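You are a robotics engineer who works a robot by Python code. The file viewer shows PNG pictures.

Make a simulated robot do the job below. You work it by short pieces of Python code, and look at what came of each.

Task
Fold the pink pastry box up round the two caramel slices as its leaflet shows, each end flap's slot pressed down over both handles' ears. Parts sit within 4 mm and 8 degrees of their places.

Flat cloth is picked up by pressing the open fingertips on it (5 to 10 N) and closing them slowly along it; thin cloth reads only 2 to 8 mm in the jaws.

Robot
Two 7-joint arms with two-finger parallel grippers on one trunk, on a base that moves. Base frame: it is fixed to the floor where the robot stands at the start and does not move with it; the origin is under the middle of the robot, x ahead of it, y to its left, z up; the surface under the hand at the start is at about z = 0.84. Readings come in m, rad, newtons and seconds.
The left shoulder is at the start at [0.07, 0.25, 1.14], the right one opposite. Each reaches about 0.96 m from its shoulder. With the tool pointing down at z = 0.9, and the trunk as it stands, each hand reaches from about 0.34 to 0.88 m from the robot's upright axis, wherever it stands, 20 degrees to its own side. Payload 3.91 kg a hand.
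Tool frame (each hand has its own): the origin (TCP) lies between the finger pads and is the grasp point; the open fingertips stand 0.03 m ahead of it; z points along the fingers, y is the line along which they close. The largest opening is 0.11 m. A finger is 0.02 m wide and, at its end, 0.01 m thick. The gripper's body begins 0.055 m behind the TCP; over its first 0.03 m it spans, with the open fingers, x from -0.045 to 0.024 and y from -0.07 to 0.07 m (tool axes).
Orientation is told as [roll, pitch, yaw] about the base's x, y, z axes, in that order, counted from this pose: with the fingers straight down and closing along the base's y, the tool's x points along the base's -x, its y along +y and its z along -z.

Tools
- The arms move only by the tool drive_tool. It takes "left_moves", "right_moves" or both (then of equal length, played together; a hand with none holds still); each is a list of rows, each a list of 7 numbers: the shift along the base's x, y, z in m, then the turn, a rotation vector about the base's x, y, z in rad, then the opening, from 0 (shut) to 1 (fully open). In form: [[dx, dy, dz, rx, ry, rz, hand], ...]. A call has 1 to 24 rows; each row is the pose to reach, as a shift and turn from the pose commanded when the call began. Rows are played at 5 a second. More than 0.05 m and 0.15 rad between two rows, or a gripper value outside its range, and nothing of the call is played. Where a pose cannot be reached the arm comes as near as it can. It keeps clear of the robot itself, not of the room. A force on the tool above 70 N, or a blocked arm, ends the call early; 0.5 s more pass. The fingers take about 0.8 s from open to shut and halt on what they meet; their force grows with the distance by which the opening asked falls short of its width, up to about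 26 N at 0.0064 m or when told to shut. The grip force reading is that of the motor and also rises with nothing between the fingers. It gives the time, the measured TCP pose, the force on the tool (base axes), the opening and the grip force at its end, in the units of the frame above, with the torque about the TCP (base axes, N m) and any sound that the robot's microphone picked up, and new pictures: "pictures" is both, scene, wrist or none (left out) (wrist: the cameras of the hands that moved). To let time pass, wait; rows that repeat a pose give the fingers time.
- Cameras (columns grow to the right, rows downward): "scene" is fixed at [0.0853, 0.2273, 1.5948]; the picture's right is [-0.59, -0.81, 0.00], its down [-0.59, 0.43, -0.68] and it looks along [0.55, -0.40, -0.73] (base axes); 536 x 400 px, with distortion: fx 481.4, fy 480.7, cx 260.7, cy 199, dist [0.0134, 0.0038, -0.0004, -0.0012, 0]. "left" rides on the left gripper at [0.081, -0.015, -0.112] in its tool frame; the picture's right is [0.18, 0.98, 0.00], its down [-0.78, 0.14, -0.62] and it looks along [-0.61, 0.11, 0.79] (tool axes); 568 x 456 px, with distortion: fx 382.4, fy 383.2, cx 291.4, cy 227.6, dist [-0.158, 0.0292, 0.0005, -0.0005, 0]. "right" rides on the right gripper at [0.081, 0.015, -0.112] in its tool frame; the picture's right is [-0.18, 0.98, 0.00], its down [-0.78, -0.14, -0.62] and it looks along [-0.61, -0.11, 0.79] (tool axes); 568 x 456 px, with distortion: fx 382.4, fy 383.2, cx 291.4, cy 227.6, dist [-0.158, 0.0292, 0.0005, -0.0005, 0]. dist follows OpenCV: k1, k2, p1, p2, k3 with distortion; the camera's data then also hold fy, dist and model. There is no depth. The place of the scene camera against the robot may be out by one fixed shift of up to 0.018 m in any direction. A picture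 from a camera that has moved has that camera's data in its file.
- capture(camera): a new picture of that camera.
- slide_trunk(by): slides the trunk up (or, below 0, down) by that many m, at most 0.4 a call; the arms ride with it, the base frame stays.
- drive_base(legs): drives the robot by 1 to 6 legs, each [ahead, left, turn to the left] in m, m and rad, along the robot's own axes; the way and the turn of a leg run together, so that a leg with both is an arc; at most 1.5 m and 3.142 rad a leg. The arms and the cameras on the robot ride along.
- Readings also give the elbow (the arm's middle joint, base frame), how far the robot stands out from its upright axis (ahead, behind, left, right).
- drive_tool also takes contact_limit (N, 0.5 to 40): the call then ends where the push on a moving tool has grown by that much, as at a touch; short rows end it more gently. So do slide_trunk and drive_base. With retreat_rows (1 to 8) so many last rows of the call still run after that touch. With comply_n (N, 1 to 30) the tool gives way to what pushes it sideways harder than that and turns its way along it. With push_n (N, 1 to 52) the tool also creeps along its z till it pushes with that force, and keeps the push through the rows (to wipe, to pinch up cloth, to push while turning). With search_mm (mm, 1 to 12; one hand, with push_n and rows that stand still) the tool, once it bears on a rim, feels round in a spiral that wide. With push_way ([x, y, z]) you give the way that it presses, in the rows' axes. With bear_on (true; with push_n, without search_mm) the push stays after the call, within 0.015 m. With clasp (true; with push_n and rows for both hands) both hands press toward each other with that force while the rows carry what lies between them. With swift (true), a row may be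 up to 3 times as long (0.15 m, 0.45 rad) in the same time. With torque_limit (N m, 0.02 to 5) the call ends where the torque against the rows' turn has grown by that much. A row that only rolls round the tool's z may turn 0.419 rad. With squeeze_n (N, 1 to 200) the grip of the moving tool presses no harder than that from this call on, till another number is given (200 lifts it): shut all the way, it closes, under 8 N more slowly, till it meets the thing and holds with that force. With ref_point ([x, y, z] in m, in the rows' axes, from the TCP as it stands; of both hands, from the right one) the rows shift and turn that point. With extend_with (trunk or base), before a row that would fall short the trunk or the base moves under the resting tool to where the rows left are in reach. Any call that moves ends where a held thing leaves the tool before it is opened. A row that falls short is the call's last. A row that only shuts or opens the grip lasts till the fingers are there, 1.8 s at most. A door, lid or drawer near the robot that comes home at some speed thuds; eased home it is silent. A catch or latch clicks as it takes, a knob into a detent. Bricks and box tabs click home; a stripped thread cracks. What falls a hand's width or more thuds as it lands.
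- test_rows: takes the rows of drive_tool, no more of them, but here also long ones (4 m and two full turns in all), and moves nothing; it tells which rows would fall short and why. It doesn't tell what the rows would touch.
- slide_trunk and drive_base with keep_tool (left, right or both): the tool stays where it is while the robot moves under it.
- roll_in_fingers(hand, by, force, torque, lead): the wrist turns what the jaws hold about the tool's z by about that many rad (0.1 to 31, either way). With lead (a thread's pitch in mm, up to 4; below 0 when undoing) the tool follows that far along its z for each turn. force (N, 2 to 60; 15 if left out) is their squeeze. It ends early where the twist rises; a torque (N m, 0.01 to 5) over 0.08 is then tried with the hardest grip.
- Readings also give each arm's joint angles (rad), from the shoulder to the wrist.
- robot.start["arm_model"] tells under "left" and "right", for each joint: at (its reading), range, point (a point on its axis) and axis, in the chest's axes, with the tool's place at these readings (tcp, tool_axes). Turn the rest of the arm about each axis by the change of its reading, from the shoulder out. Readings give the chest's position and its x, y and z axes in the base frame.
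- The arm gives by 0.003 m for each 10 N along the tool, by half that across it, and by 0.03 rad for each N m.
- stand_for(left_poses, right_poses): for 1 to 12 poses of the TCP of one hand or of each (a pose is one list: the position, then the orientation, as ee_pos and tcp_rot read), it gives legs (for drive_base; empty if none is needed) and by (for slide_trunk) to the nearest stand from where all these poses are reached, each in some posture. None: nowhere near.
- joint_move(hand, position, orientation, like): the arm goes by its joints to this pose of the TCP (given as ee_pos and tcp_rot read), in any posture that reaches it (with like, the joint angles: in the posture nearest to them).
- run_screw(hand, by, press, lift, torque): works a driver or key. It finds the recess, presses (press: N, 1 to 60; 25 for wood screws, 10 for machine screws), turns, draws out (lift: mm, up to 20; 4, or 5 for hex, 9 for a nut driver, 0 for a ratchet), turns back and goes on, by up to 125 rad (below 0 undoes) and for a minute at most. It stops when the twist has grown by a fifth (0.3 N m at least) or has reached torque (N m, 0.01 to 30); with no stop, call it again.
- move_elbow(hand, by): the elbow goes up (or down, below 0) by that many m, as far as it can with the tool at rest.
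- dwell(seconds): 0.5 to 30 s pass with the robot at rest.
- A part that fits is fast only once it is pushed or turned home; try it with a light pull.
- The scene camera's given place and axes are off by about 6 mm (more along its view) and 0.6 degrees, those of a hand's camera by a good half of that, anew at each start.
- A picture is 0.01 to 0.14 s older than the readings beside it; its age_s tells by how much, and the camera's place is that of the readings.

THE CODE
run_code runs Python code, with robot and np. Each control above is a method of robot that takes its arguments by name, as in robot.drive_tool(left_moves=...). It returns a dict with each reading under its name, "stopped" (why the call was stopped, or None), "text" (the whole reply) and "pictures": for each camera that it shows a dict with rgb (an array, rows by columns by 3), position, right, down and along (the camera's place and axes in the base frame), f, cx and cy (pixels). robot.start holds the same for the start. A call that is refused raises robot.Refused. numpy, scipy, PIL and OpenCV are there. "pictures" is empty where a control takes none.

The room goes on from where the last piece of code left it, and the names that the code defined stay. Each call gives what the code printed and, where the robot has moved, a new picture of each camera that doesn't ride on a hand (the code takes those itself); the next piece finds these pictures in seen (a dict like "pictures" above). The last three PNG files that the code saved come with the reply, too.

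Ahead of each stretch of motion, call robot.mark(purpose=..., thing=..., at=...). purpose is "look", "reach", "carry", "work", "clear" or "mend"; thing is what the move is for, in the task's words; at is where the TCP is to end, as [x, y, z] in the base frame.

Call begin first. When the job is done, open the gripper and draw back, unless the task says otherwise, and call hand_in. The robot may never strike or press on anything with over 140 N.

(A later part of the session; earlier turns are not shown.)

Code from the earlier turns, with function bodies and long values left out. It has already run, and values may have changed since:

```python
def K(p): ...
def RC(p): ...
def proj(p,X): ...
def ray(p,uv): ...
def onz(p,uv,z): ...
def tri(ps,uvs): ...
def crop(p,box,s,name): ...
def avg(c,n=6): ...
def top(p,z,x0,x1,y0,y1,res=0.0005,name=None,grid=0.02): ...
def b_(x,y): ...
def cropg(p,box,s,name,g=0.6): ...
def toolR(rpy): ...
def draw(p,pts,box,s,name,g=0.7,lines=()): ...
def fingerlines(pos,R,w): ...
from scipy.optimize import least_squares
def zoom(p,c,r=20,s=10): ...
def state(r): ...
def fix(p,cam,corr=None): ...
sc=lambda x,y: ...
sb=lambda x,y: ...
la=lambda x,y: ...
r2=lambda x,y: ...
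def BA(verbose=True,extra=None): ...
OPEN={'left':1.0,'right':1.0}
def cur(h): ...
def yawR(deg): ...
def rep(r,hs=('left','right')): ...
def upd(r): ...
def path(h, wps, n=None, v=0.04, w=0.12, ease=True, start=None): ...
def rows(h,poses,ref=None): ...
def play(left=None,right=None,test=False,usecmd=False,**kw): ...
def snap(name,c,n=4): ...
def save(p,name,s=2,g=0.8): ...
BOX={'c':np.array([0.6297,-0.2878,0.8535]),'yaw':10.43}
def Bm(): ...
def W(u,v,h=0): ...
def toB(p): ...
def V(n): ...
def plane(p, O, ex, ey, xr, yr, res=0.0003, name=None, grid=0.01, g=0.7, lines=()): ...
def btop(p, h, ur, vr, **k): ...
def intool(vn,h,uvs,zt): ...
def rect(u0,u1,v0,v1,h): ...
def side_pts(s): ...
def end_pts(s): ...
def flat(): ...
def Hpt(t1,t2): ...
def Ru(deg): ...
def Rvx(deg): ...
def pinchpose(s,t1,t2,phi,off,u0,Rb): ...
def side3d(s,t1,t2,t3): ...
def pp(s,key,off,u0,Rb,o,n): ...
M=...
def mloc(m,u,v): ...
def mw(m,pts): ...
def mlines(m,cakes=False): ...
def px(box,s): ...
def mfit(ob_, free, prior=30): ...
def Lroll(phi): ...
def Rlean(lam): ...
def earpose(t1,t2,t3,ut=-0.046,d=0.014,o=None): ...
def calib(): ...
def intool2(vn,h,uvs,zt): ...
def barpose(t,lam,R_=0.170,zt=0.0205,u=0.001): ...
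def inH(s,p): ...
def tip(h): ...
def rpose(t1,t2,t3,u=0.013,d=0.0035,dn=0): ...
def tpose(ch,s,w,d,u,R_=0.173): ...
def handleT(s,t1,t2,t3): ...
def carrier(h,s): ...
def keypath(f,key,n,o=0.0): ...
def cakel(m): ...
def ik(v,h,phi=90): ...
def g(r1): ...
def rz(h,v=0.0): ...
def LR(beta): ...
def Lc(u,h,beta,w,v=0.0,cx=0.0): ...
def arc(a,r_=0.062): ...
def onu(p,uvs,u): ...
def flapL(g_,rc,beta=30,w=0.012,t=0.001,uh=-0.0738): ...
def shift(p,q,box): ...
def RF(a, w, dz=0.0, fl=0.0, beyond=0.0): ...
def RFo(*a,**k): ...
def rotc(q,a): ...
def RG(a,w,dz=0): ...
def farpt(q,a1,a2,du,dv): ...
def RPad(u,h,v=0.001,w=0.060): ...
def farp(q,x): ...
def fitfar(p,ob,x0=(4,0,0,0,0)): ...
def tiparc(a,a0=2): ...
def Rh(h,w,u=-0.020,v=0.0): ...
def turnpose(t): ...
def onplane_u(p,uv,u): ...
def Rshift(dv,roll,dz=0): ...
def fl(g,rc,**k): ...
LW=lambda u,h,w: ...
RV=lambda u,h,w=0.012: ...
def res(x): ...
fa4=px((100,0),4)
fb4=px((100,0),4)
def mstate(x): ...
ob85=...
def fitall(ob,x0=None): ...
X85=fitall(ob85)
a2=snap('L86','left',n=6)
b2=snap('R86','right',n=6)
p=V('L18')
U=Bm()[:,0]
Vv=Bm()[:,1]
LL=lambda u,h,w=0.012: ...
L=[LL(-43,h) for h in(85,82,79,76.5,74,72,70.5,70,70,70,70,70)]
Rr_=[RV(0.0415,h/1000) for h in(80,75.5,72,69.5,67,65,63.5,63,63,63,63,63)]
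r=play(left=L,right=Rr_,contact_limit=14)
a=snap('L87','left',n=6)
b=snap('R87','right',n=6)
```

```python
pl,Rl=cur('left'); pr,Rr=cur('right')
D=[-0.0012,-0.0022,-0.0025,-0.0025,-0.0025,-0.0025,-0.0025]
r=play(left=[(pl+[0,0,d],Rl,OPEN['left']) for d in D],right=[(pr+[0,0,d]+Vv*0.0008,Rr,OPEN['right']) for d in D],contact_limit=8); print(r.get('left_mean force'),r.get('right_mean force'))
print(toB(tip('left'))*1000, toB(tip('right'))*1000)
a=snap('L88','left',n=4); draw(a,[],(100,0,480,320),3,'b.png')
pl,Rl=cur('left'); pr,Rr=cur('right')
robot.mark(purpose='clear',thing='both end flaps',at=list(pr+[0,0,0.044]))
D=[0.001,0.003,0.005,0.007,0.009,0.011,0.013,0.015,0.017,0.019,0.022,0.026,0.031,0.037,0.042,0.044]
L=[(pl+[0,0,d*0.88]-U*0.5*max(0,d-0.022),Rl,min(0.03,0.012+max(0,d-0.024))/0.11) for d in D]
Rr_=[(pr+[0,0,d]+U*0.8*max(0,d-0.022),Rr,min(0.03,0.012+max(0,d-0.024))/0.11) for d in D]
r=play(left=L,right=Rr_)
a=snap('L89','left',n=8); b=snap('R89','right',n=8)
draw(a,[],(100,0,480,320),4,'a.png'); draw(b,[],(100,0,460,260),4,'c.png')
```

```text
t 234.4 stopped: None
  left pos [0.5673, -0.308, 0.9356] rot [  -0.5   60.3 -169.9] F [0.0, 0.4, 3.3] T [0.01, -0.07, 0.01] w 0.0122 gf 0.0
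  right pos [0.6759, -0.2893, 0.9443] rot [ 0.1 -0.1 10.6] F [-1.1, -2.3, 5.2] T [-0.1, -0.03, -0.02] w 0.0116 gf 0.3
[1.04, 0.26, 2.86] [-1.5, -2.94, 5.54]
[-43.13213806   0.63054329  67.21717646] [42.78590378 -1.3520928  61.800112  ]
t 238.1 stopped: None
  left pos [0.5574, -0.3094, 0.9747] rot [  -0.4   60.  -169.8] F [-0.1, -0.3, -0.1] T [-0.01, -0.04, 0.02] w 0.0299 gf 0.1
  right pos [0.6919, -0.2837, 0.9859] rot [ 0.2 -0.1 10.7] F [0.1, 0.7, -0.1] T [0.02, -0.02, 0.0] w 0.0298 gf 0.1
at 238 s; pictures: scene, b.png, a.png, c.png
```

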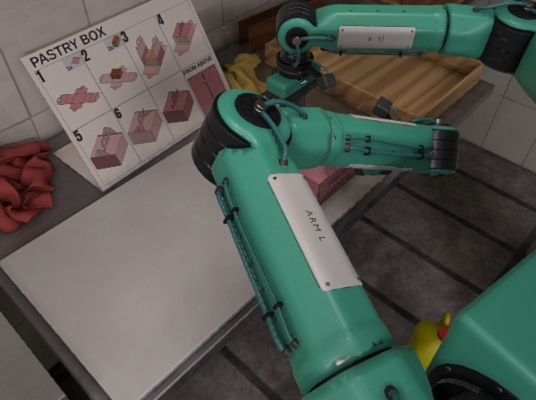

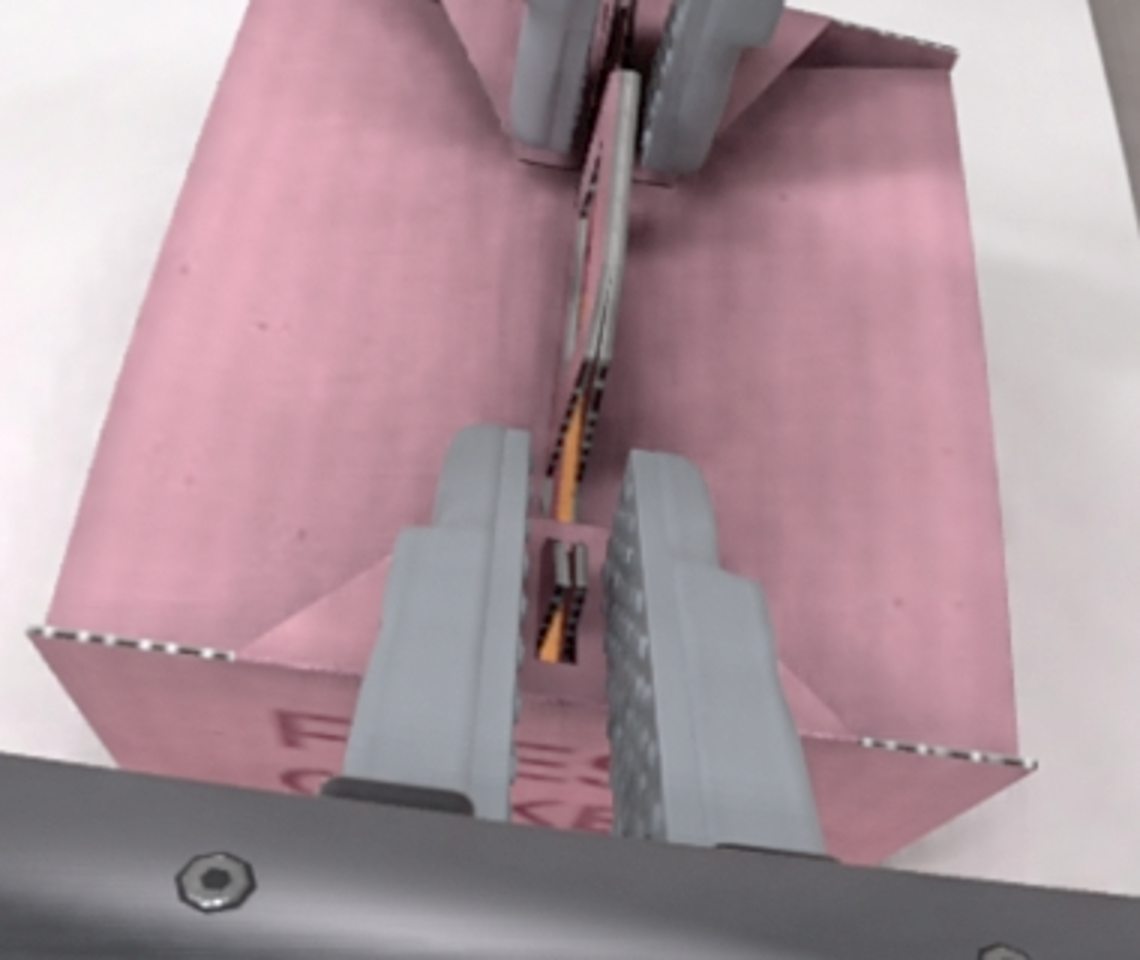

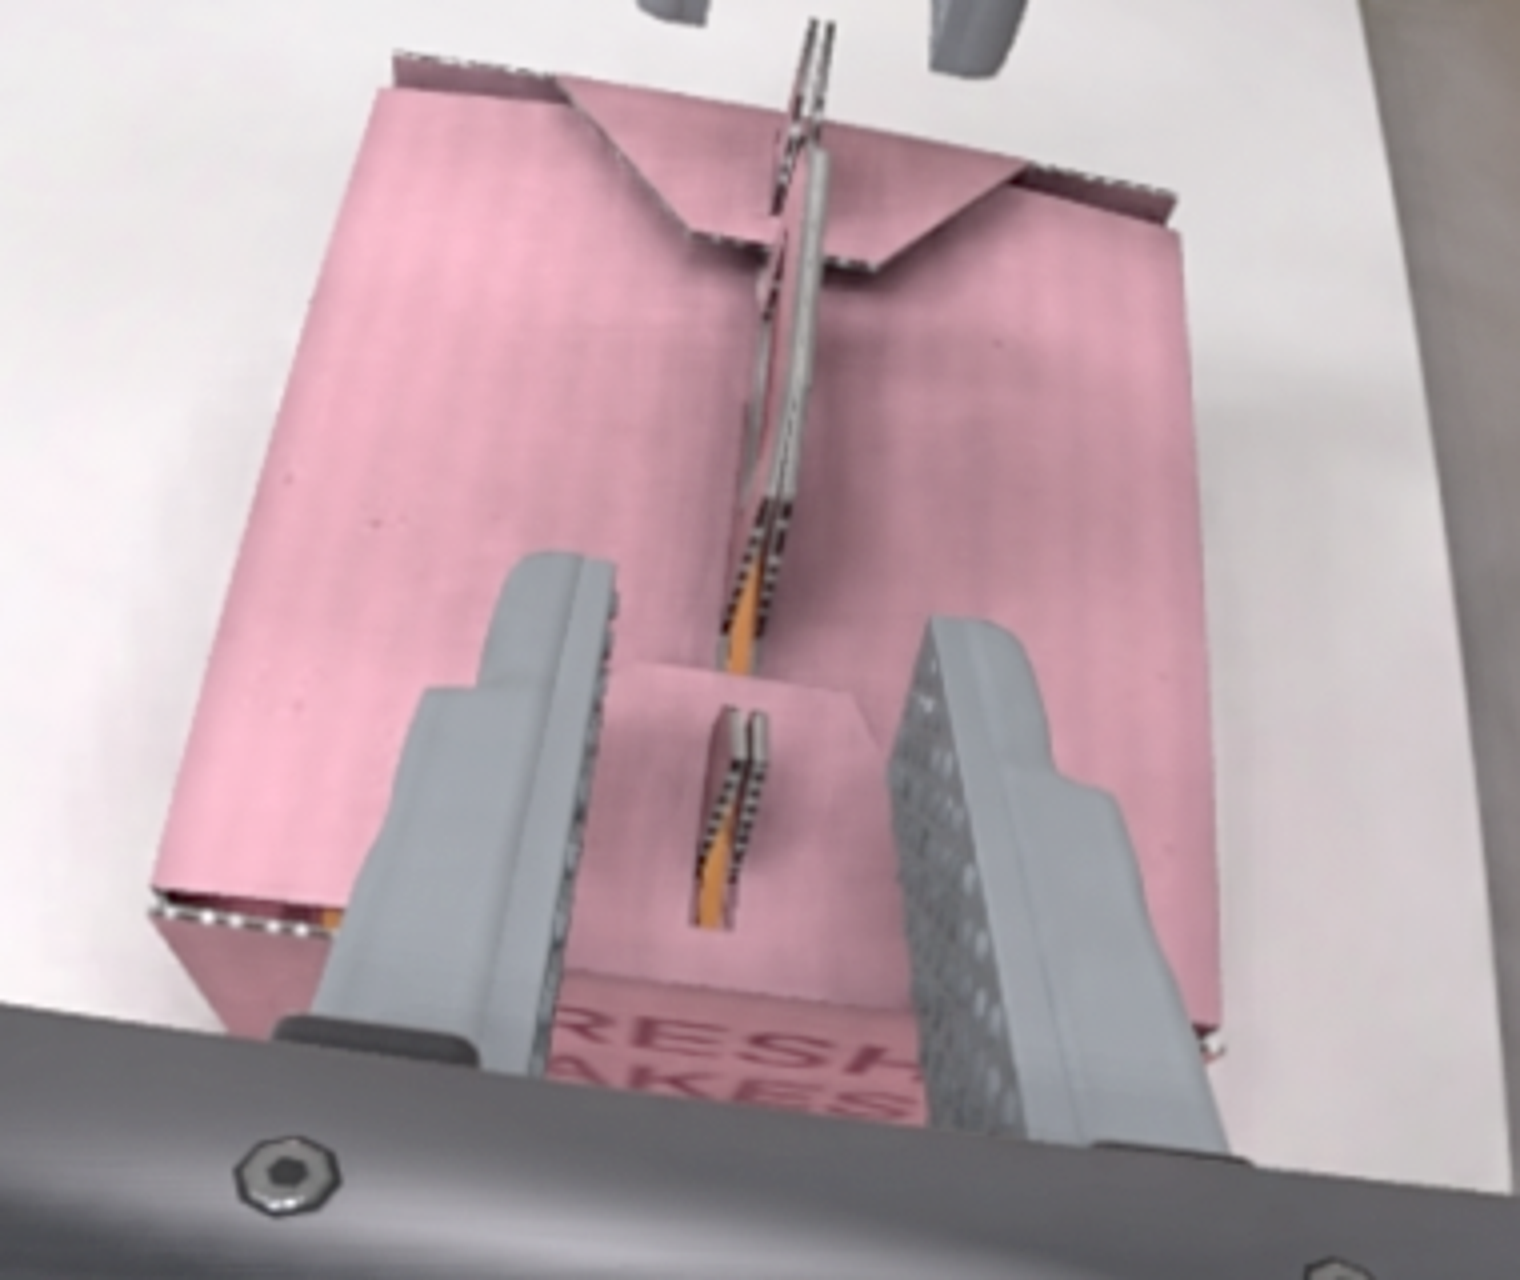

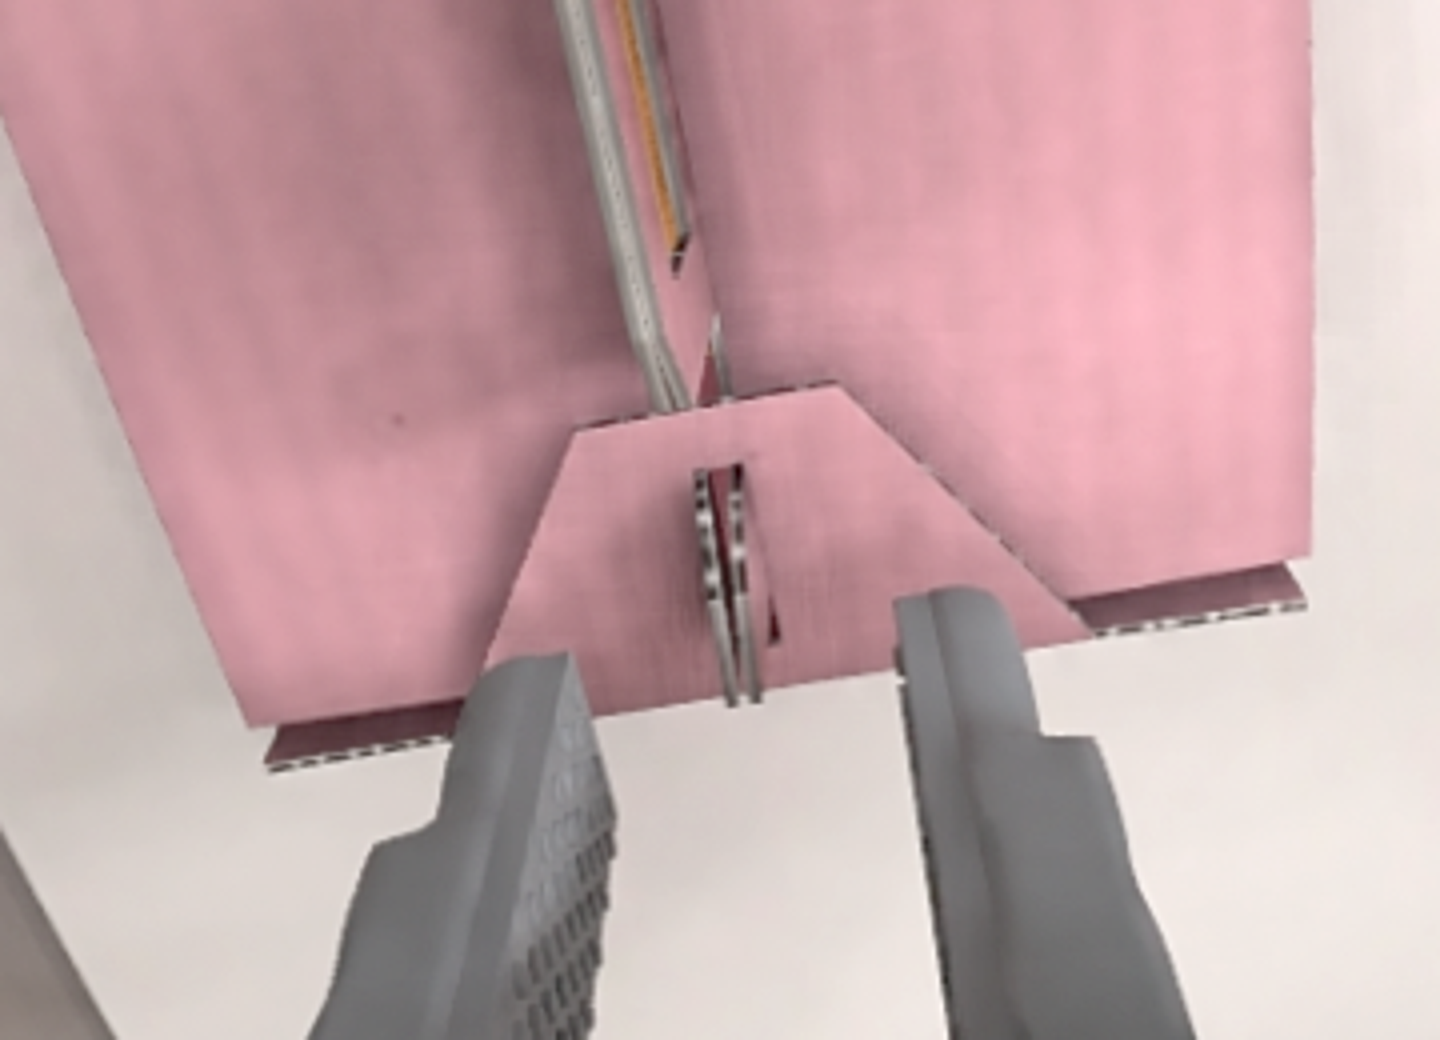

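```python
ob89=[(a,(144,66),fa4(393,52)),(a,(144,-66),fa4(1177,195)),(a,(70.5,134),fa4(378,89)),(a,(70.5,-134),fa4(1180,235)),(a,(183.5,14.5),fa4(688,232)),(a,(183.5,-14.5),fa4(876,265)),
 (a,(-70.5,134),fa4(150,888)),(a,(-144,66),fa4(148,912)),(a,(-70.5,-134),fa4(1221,1026)),(a,(-144,-66),fa4(1226,1050)),(a,(-183.5,-14.5),fa4(850,692)),(a,(-151,0),fa4(711,928)),(a,(61,229.5),fa4(813,19)),(a,(61,-229.5),fa4(831,22)),(a,(19,241),fa4(818,150)),
 (b,(144,-66),fb4(264,769)),(b,(144,66),fb4(1308,606)),(b,(70.5,-134),fb4(249,728)),(b,(70.5,134),fb4(1311,555)),(b,(183.5,-14.5),fb4(574,430)),(b,(183.5,14.5),fb4(836,383)),(b,(61,229.5),fb4(757,702)),(b,(61,-229.5),fb4(733,706)),(b,(19,241),fb4(646,345))]
X89=fitall(ob89)
draw(a,[],(100,0,480,320),4,'a.png',lines=mlines(mstate(X89)))
draw(b,[],(100,0,460,260),4,'c.png',lines=mlines(mstate(X89)))
for X in(X85,X89):
    m=mstate(X); m0=dict(m,l1=90,r1=90,l2=90,r2=90,l3=90,r3=90,f1=90,f2=90,n1=90,n2=90)
    for nm,q in dict(flapF=(161,0),tipF=(183.5,0),flapN=(-161,0),tipN=(-183.5,0),lid=(0,167),handle=(0,218),wallF=(108,0)).items():
        print(nm,np.round(np.linalg.norm(mw(m,[np.array(q)/1000])-mw(m0,[np.array(q)/1000]))*1000,1),end=' ')
    print()
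```

```text
{'x': np.float64(0.6344), 'y': np.float64(-0.2958), 'z': np.float64(0.8552), 'yaw': np.float64(10.9663), 'f1': np.float64(87.3759), 'f2': np.float64(81.4942), 'n1': np.float64(87.315), 'n2': np.float64(83.8542), 'gable': np.float64(3.0776), 'side': np.float64(88.3402), 'dx': np.float64(0.1354), 'dy': np.float64(-0.4425), 'dz': np.float64(-0.5604)} 1.6
flapF 5.6 tipF 11.0 flapN 5.4 tipN 10.1 lid 2.8 handle 4.0 wallF 1.5 
flapF 4.8 tipF 8.6 flapN 4.4 tipN 7.1 lid 2.7 handle 3.6 wallF 1.6
at 238 s; pictures: a.png, c.png
```

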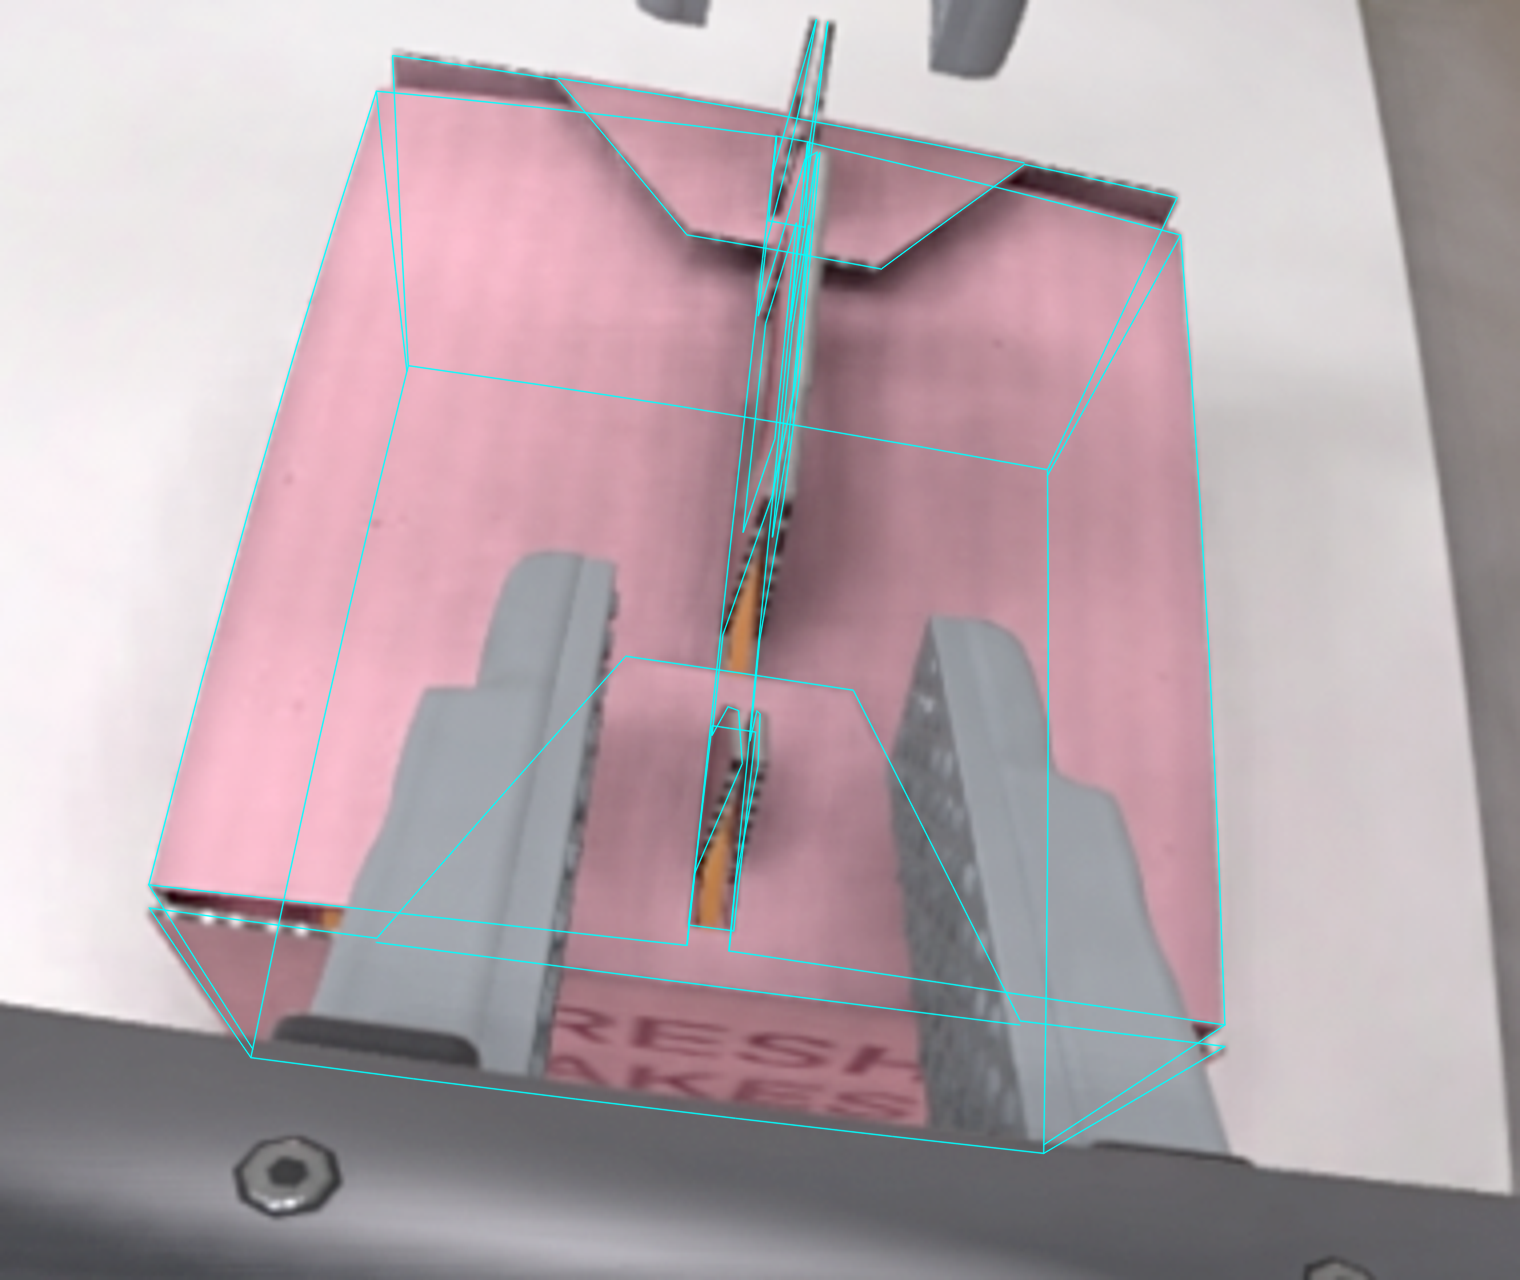

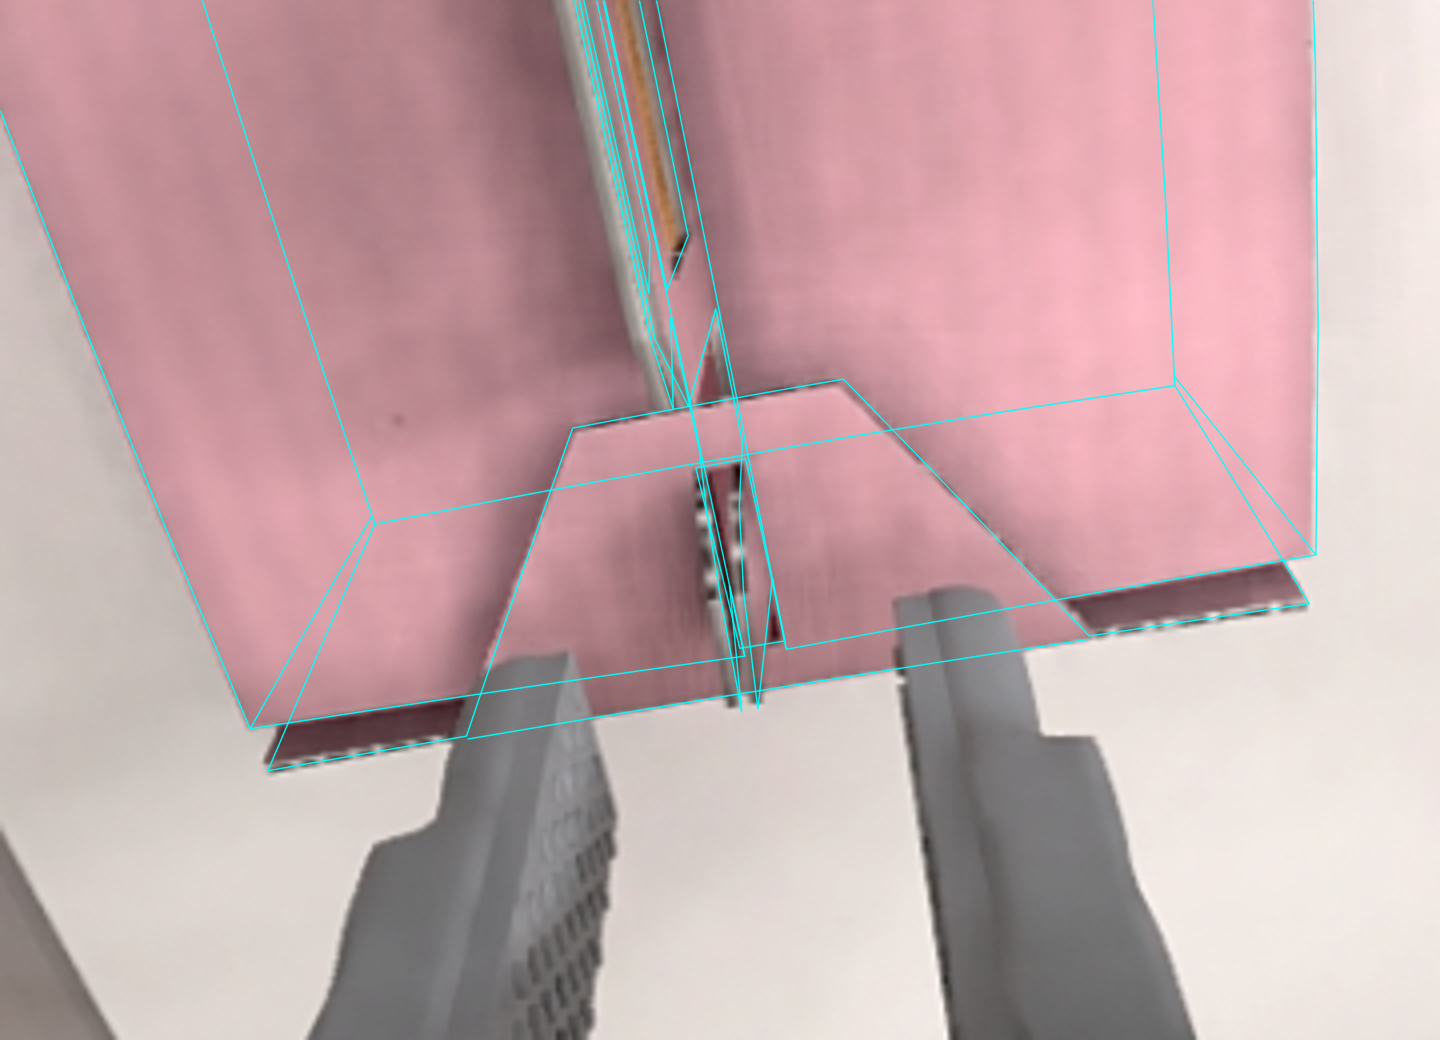

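```python
a=snap('L89','left',n=16); b=snap('R89','right',n=16)
draw(a,[],(230,5,370,80),10,'a.png',g=0.9); draw(b,[],(205,85,385,195),8,'c.png',g=0.9); draw(a,[],(245,150,335,255),10,'b.png',g=0.9)
```

```text
at 238 s; pictures: a.png, c.png, b.png
```

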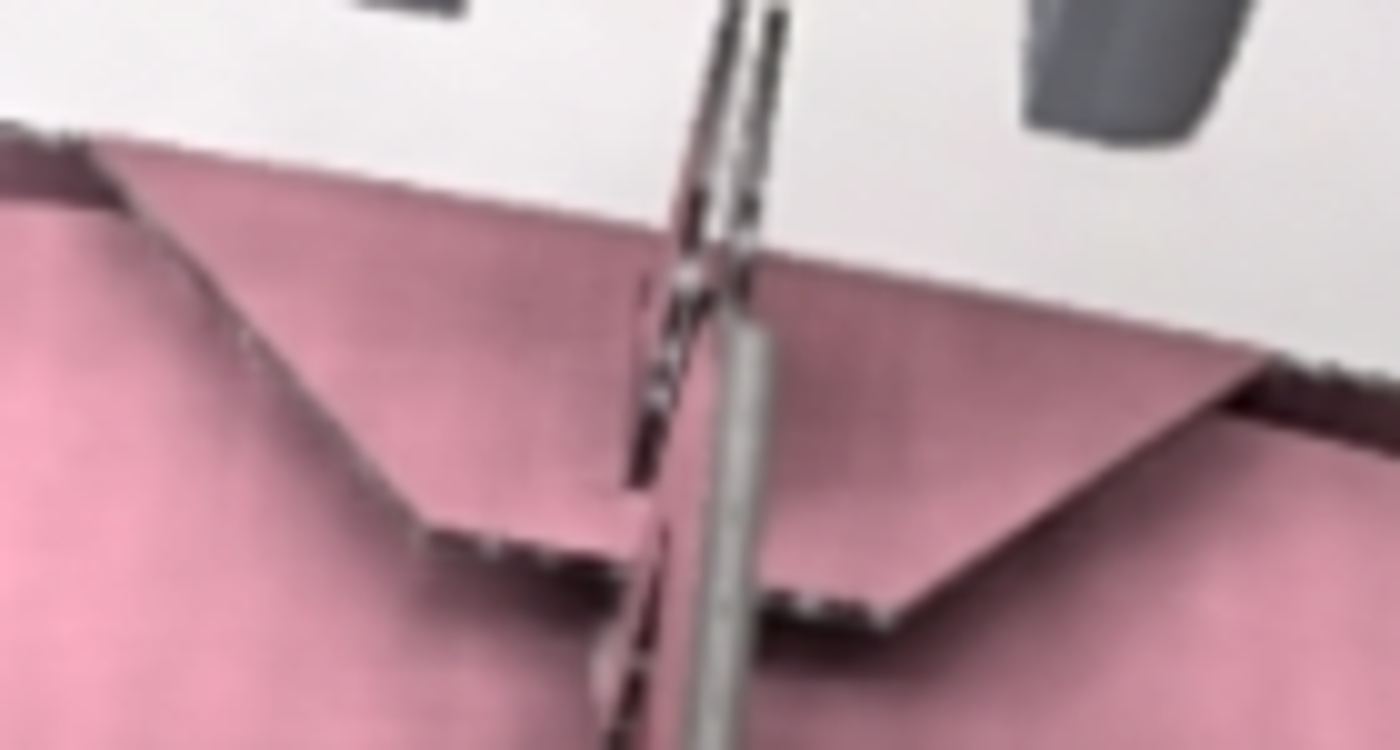

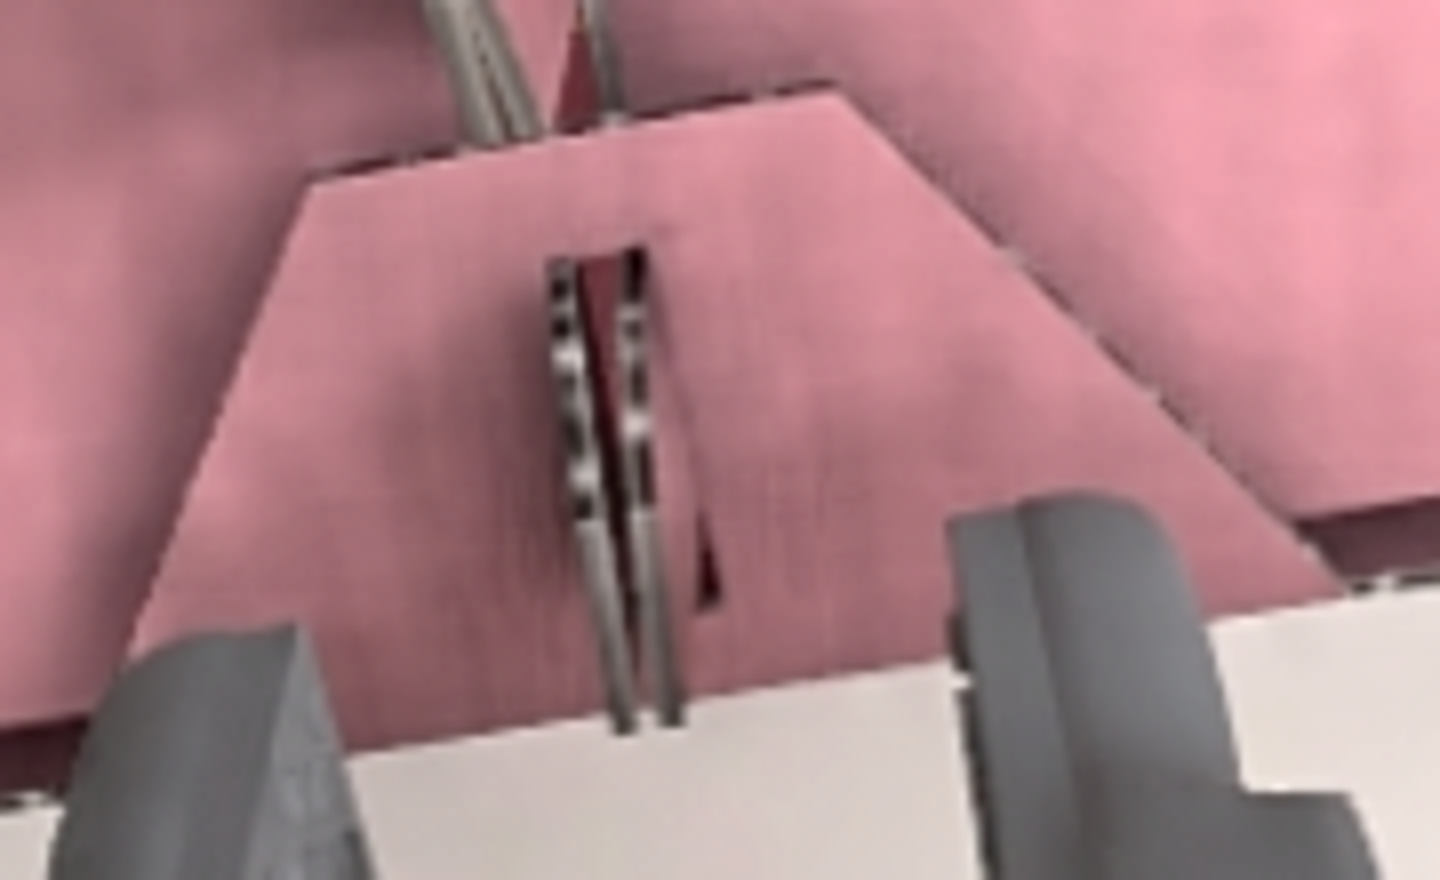

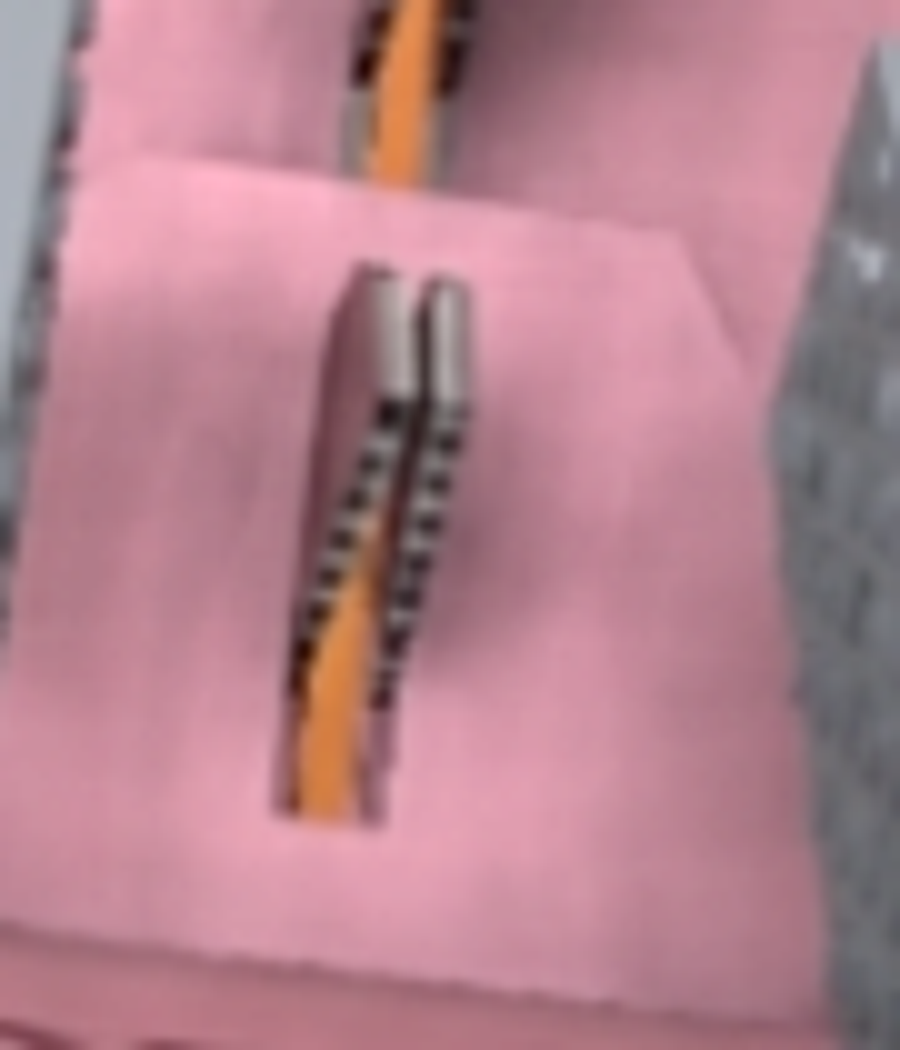

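```python
from PIL import Image
ims={}
for c in ['scene','left','right']:
    r=robot.capture(camera=c)
    p=r['pictures'][c] if 'pictures' in r else r
    ims[c]=p
    im=Image.fromarray(np.asarray(p['rgb']).astype('uint8'))
    im=im.resize((im.width*2,im.height*2),Image.LANCZOS)
    im.save(f'/tmp/now_{c}.png')
print(cur('left'),cur('right'))
```

```text
(array([ 0.5574, -0.3094,  0.9747]), array([[ 0.49136329,  0.18360891,  0.85138116],
       [ 0.08869891, -0.98299316,  0.16080096],
       [ 0.86642635, -0.00349511, -0.49929267]])) (array([ 0.6919, -0.2837,  0.9859]), array([[-9.82751321e-01, -1.84931829e-01,  2.43028249e-04],
       [-1.84929285e-01,  9.82743211e-01,  4.11592464e-03],
       [-9.99999833e-04,  3.99998733e-03, -9.99991500e-01]]))
at 238 s; pictures: now_scene.png, now_left.png, now_right.png
```

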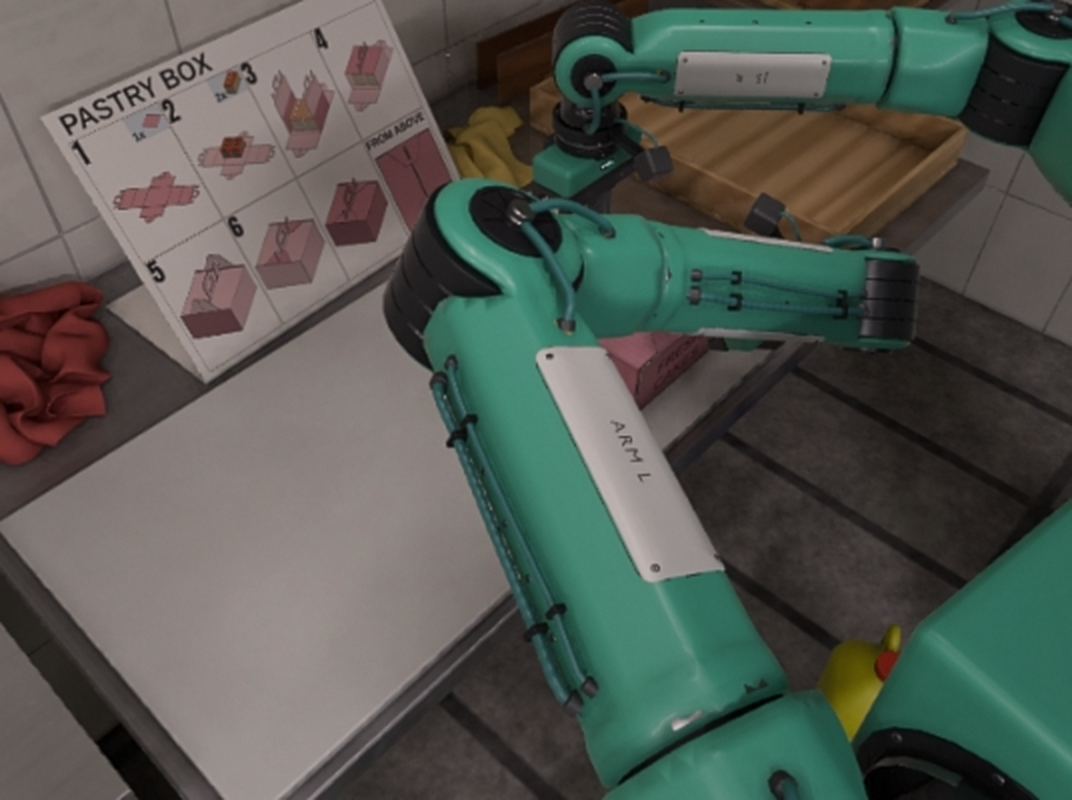

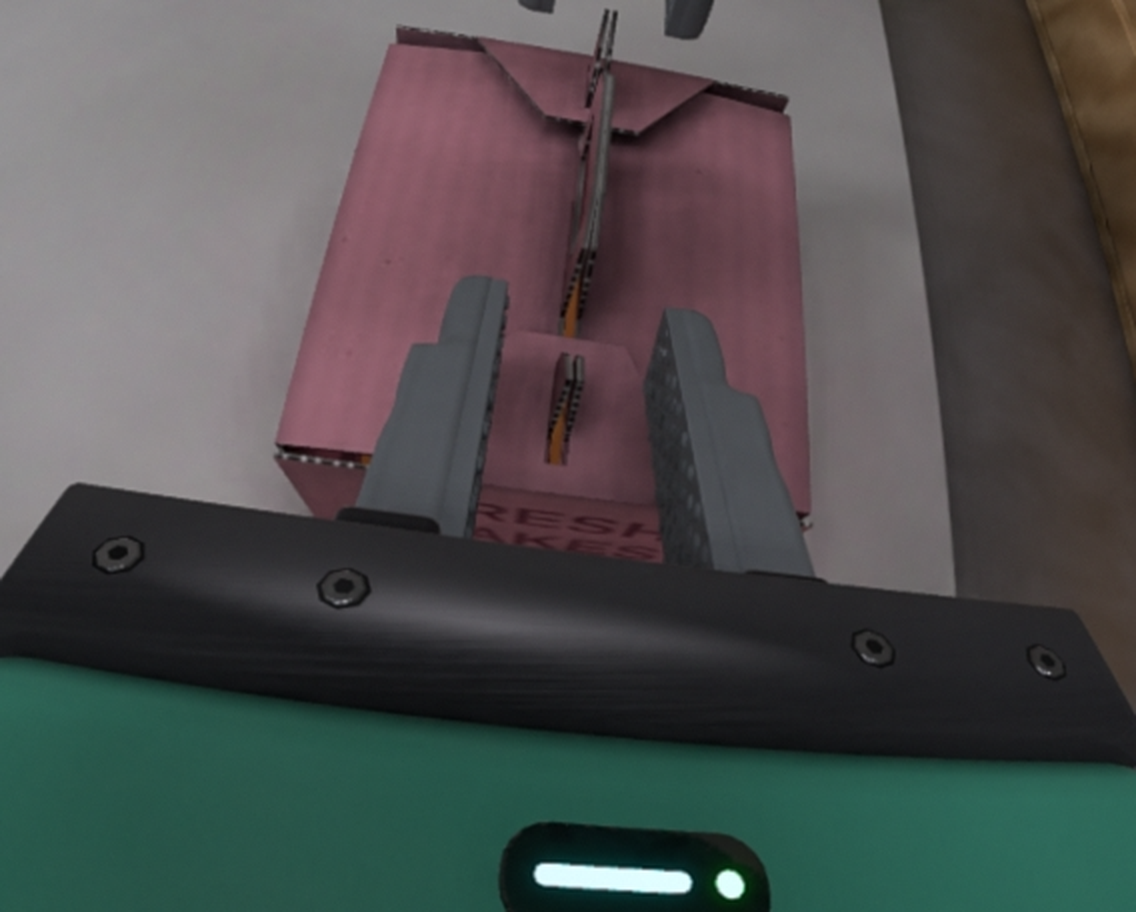

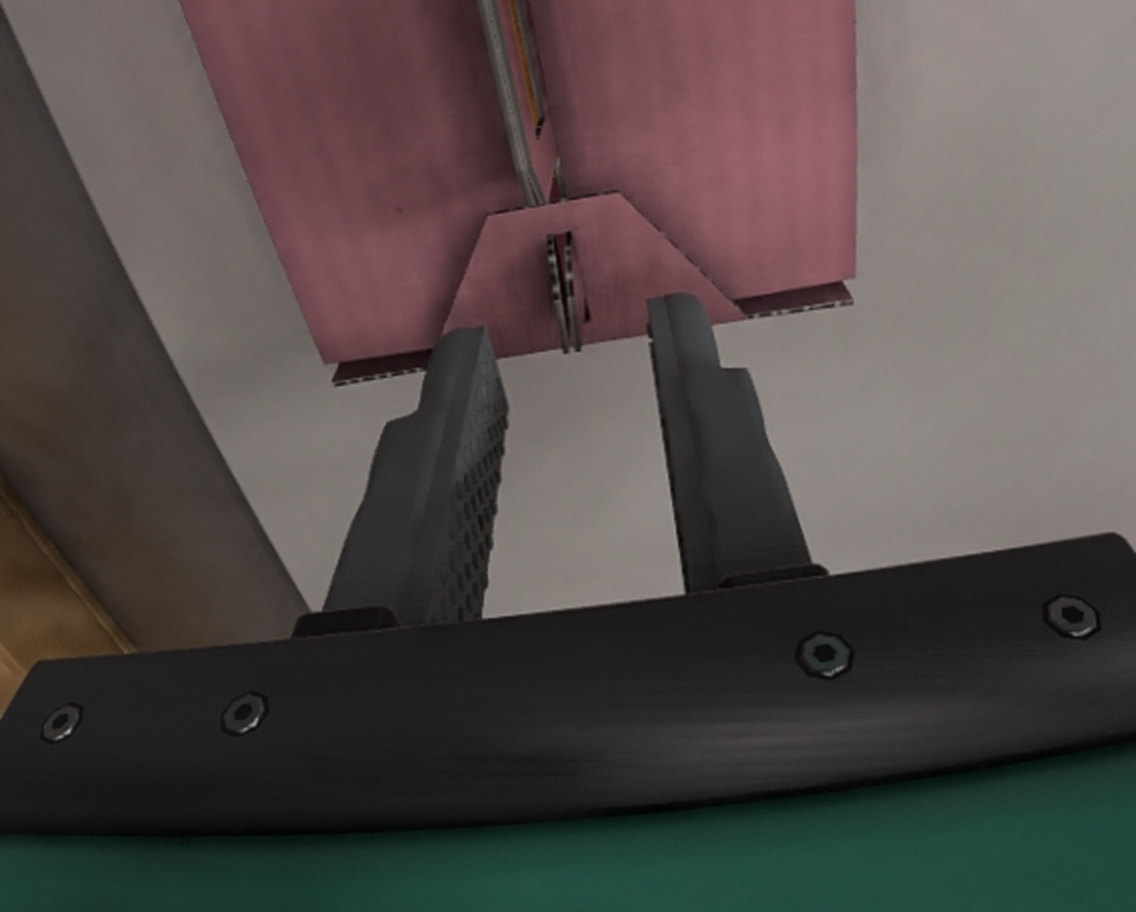

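```python
pl=V('L89') if callable(V) else V['L89']; pr=V('R89') if callable(V) else V['R89']
fl=px((230,5),10); fr=px((205,85),8)
for nm,a,b in [('tip v+',fl(425,520),fr(838,90)),('tip v-',fl(890,608),fr(312,186)),('hinge v+',fl(85,135),fr(1350,595))]:
    X,e=tri([pl,pr],[a,b]); print(nm,np.round(toB(X)*1000,1),e)
for i,j in [(0,16),(1,15),(2,18),(3,17),(4,20),(5,19),(12,21),(13,22),(14,23)]:
    X,e=tri([pl,pr],[ob89[i][2],ob89[j][2]]); print(ob89[i][1],ob89[j][1],np.round(toB(X)*1000,1),e)
draw(pl,[],(230,5,370,85),10,'/tmp/a.png'); draw(pr,[],(205,85,385,190),8,'/tmp/b.png'); _=draw(pl,[],(230,140,340,260),9,'/tmp/c.png')
```

```text
tip v+ [37.  14.2 81.4] [array([0.1, 0. ]), array([ 0.1, -0.1])]
tip v- [ 37.3 -13.8  80.7] [array([0.4, 0. ]), array([ 0.6, -0.2])]
hinge v+ [75.3 39.7 73.7] [array([-0.,  0.]), array([-0.1, -0. ])]
(144, 66) (144, 66) [75.5 66.  73.2] [array([0.1, 0.1]), array([ 0.1, -0. ])]
(144, -66) (144, -66) [ 74.6 -65.4  74. ] [array([ 0.2, -0. ]), array([ 0.2, -0.1])]
(70.5, 134) (70.5, 134) [70.8 67.5 69.2] [array([0.2, 0.1]), array([ 0.3, -0. ])]
(70.5, -134) (70.5, -134) [ 71.2 -67.8  68.6] [array([0.1, 0. ]), array([ 0.1, -0.1])]
(183.5, 14.5) (183.5, 14.5) [37.  14.1 80.6] [array([0.5, 0.1]), array([ 0.7, -0.2])]
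(183.5, -14.5) (183.5, -14.5) [ 36.9 -13.9  80.8] [array([0.5, 0. ]), array([ 0.7, -0.2])]
(61, 229.5) (61, 229.5) [ 60.5   1.3 102.9] [array([0.3, 0.1]), array([ 0.3, -0.1])]
(61, -229.5) (61, -229.5) [ 60.5  -1.2 103. ] [array([0.1, 0. ]), array([ 0.2, -0.1])]
(19, 241) (19, 241) [ 20.   -0.2 113.7] [array([0.6, 0.1]), array([ 0.9, -0.3])]
at 238 s; pictures: a.png, b.png, c.png
```

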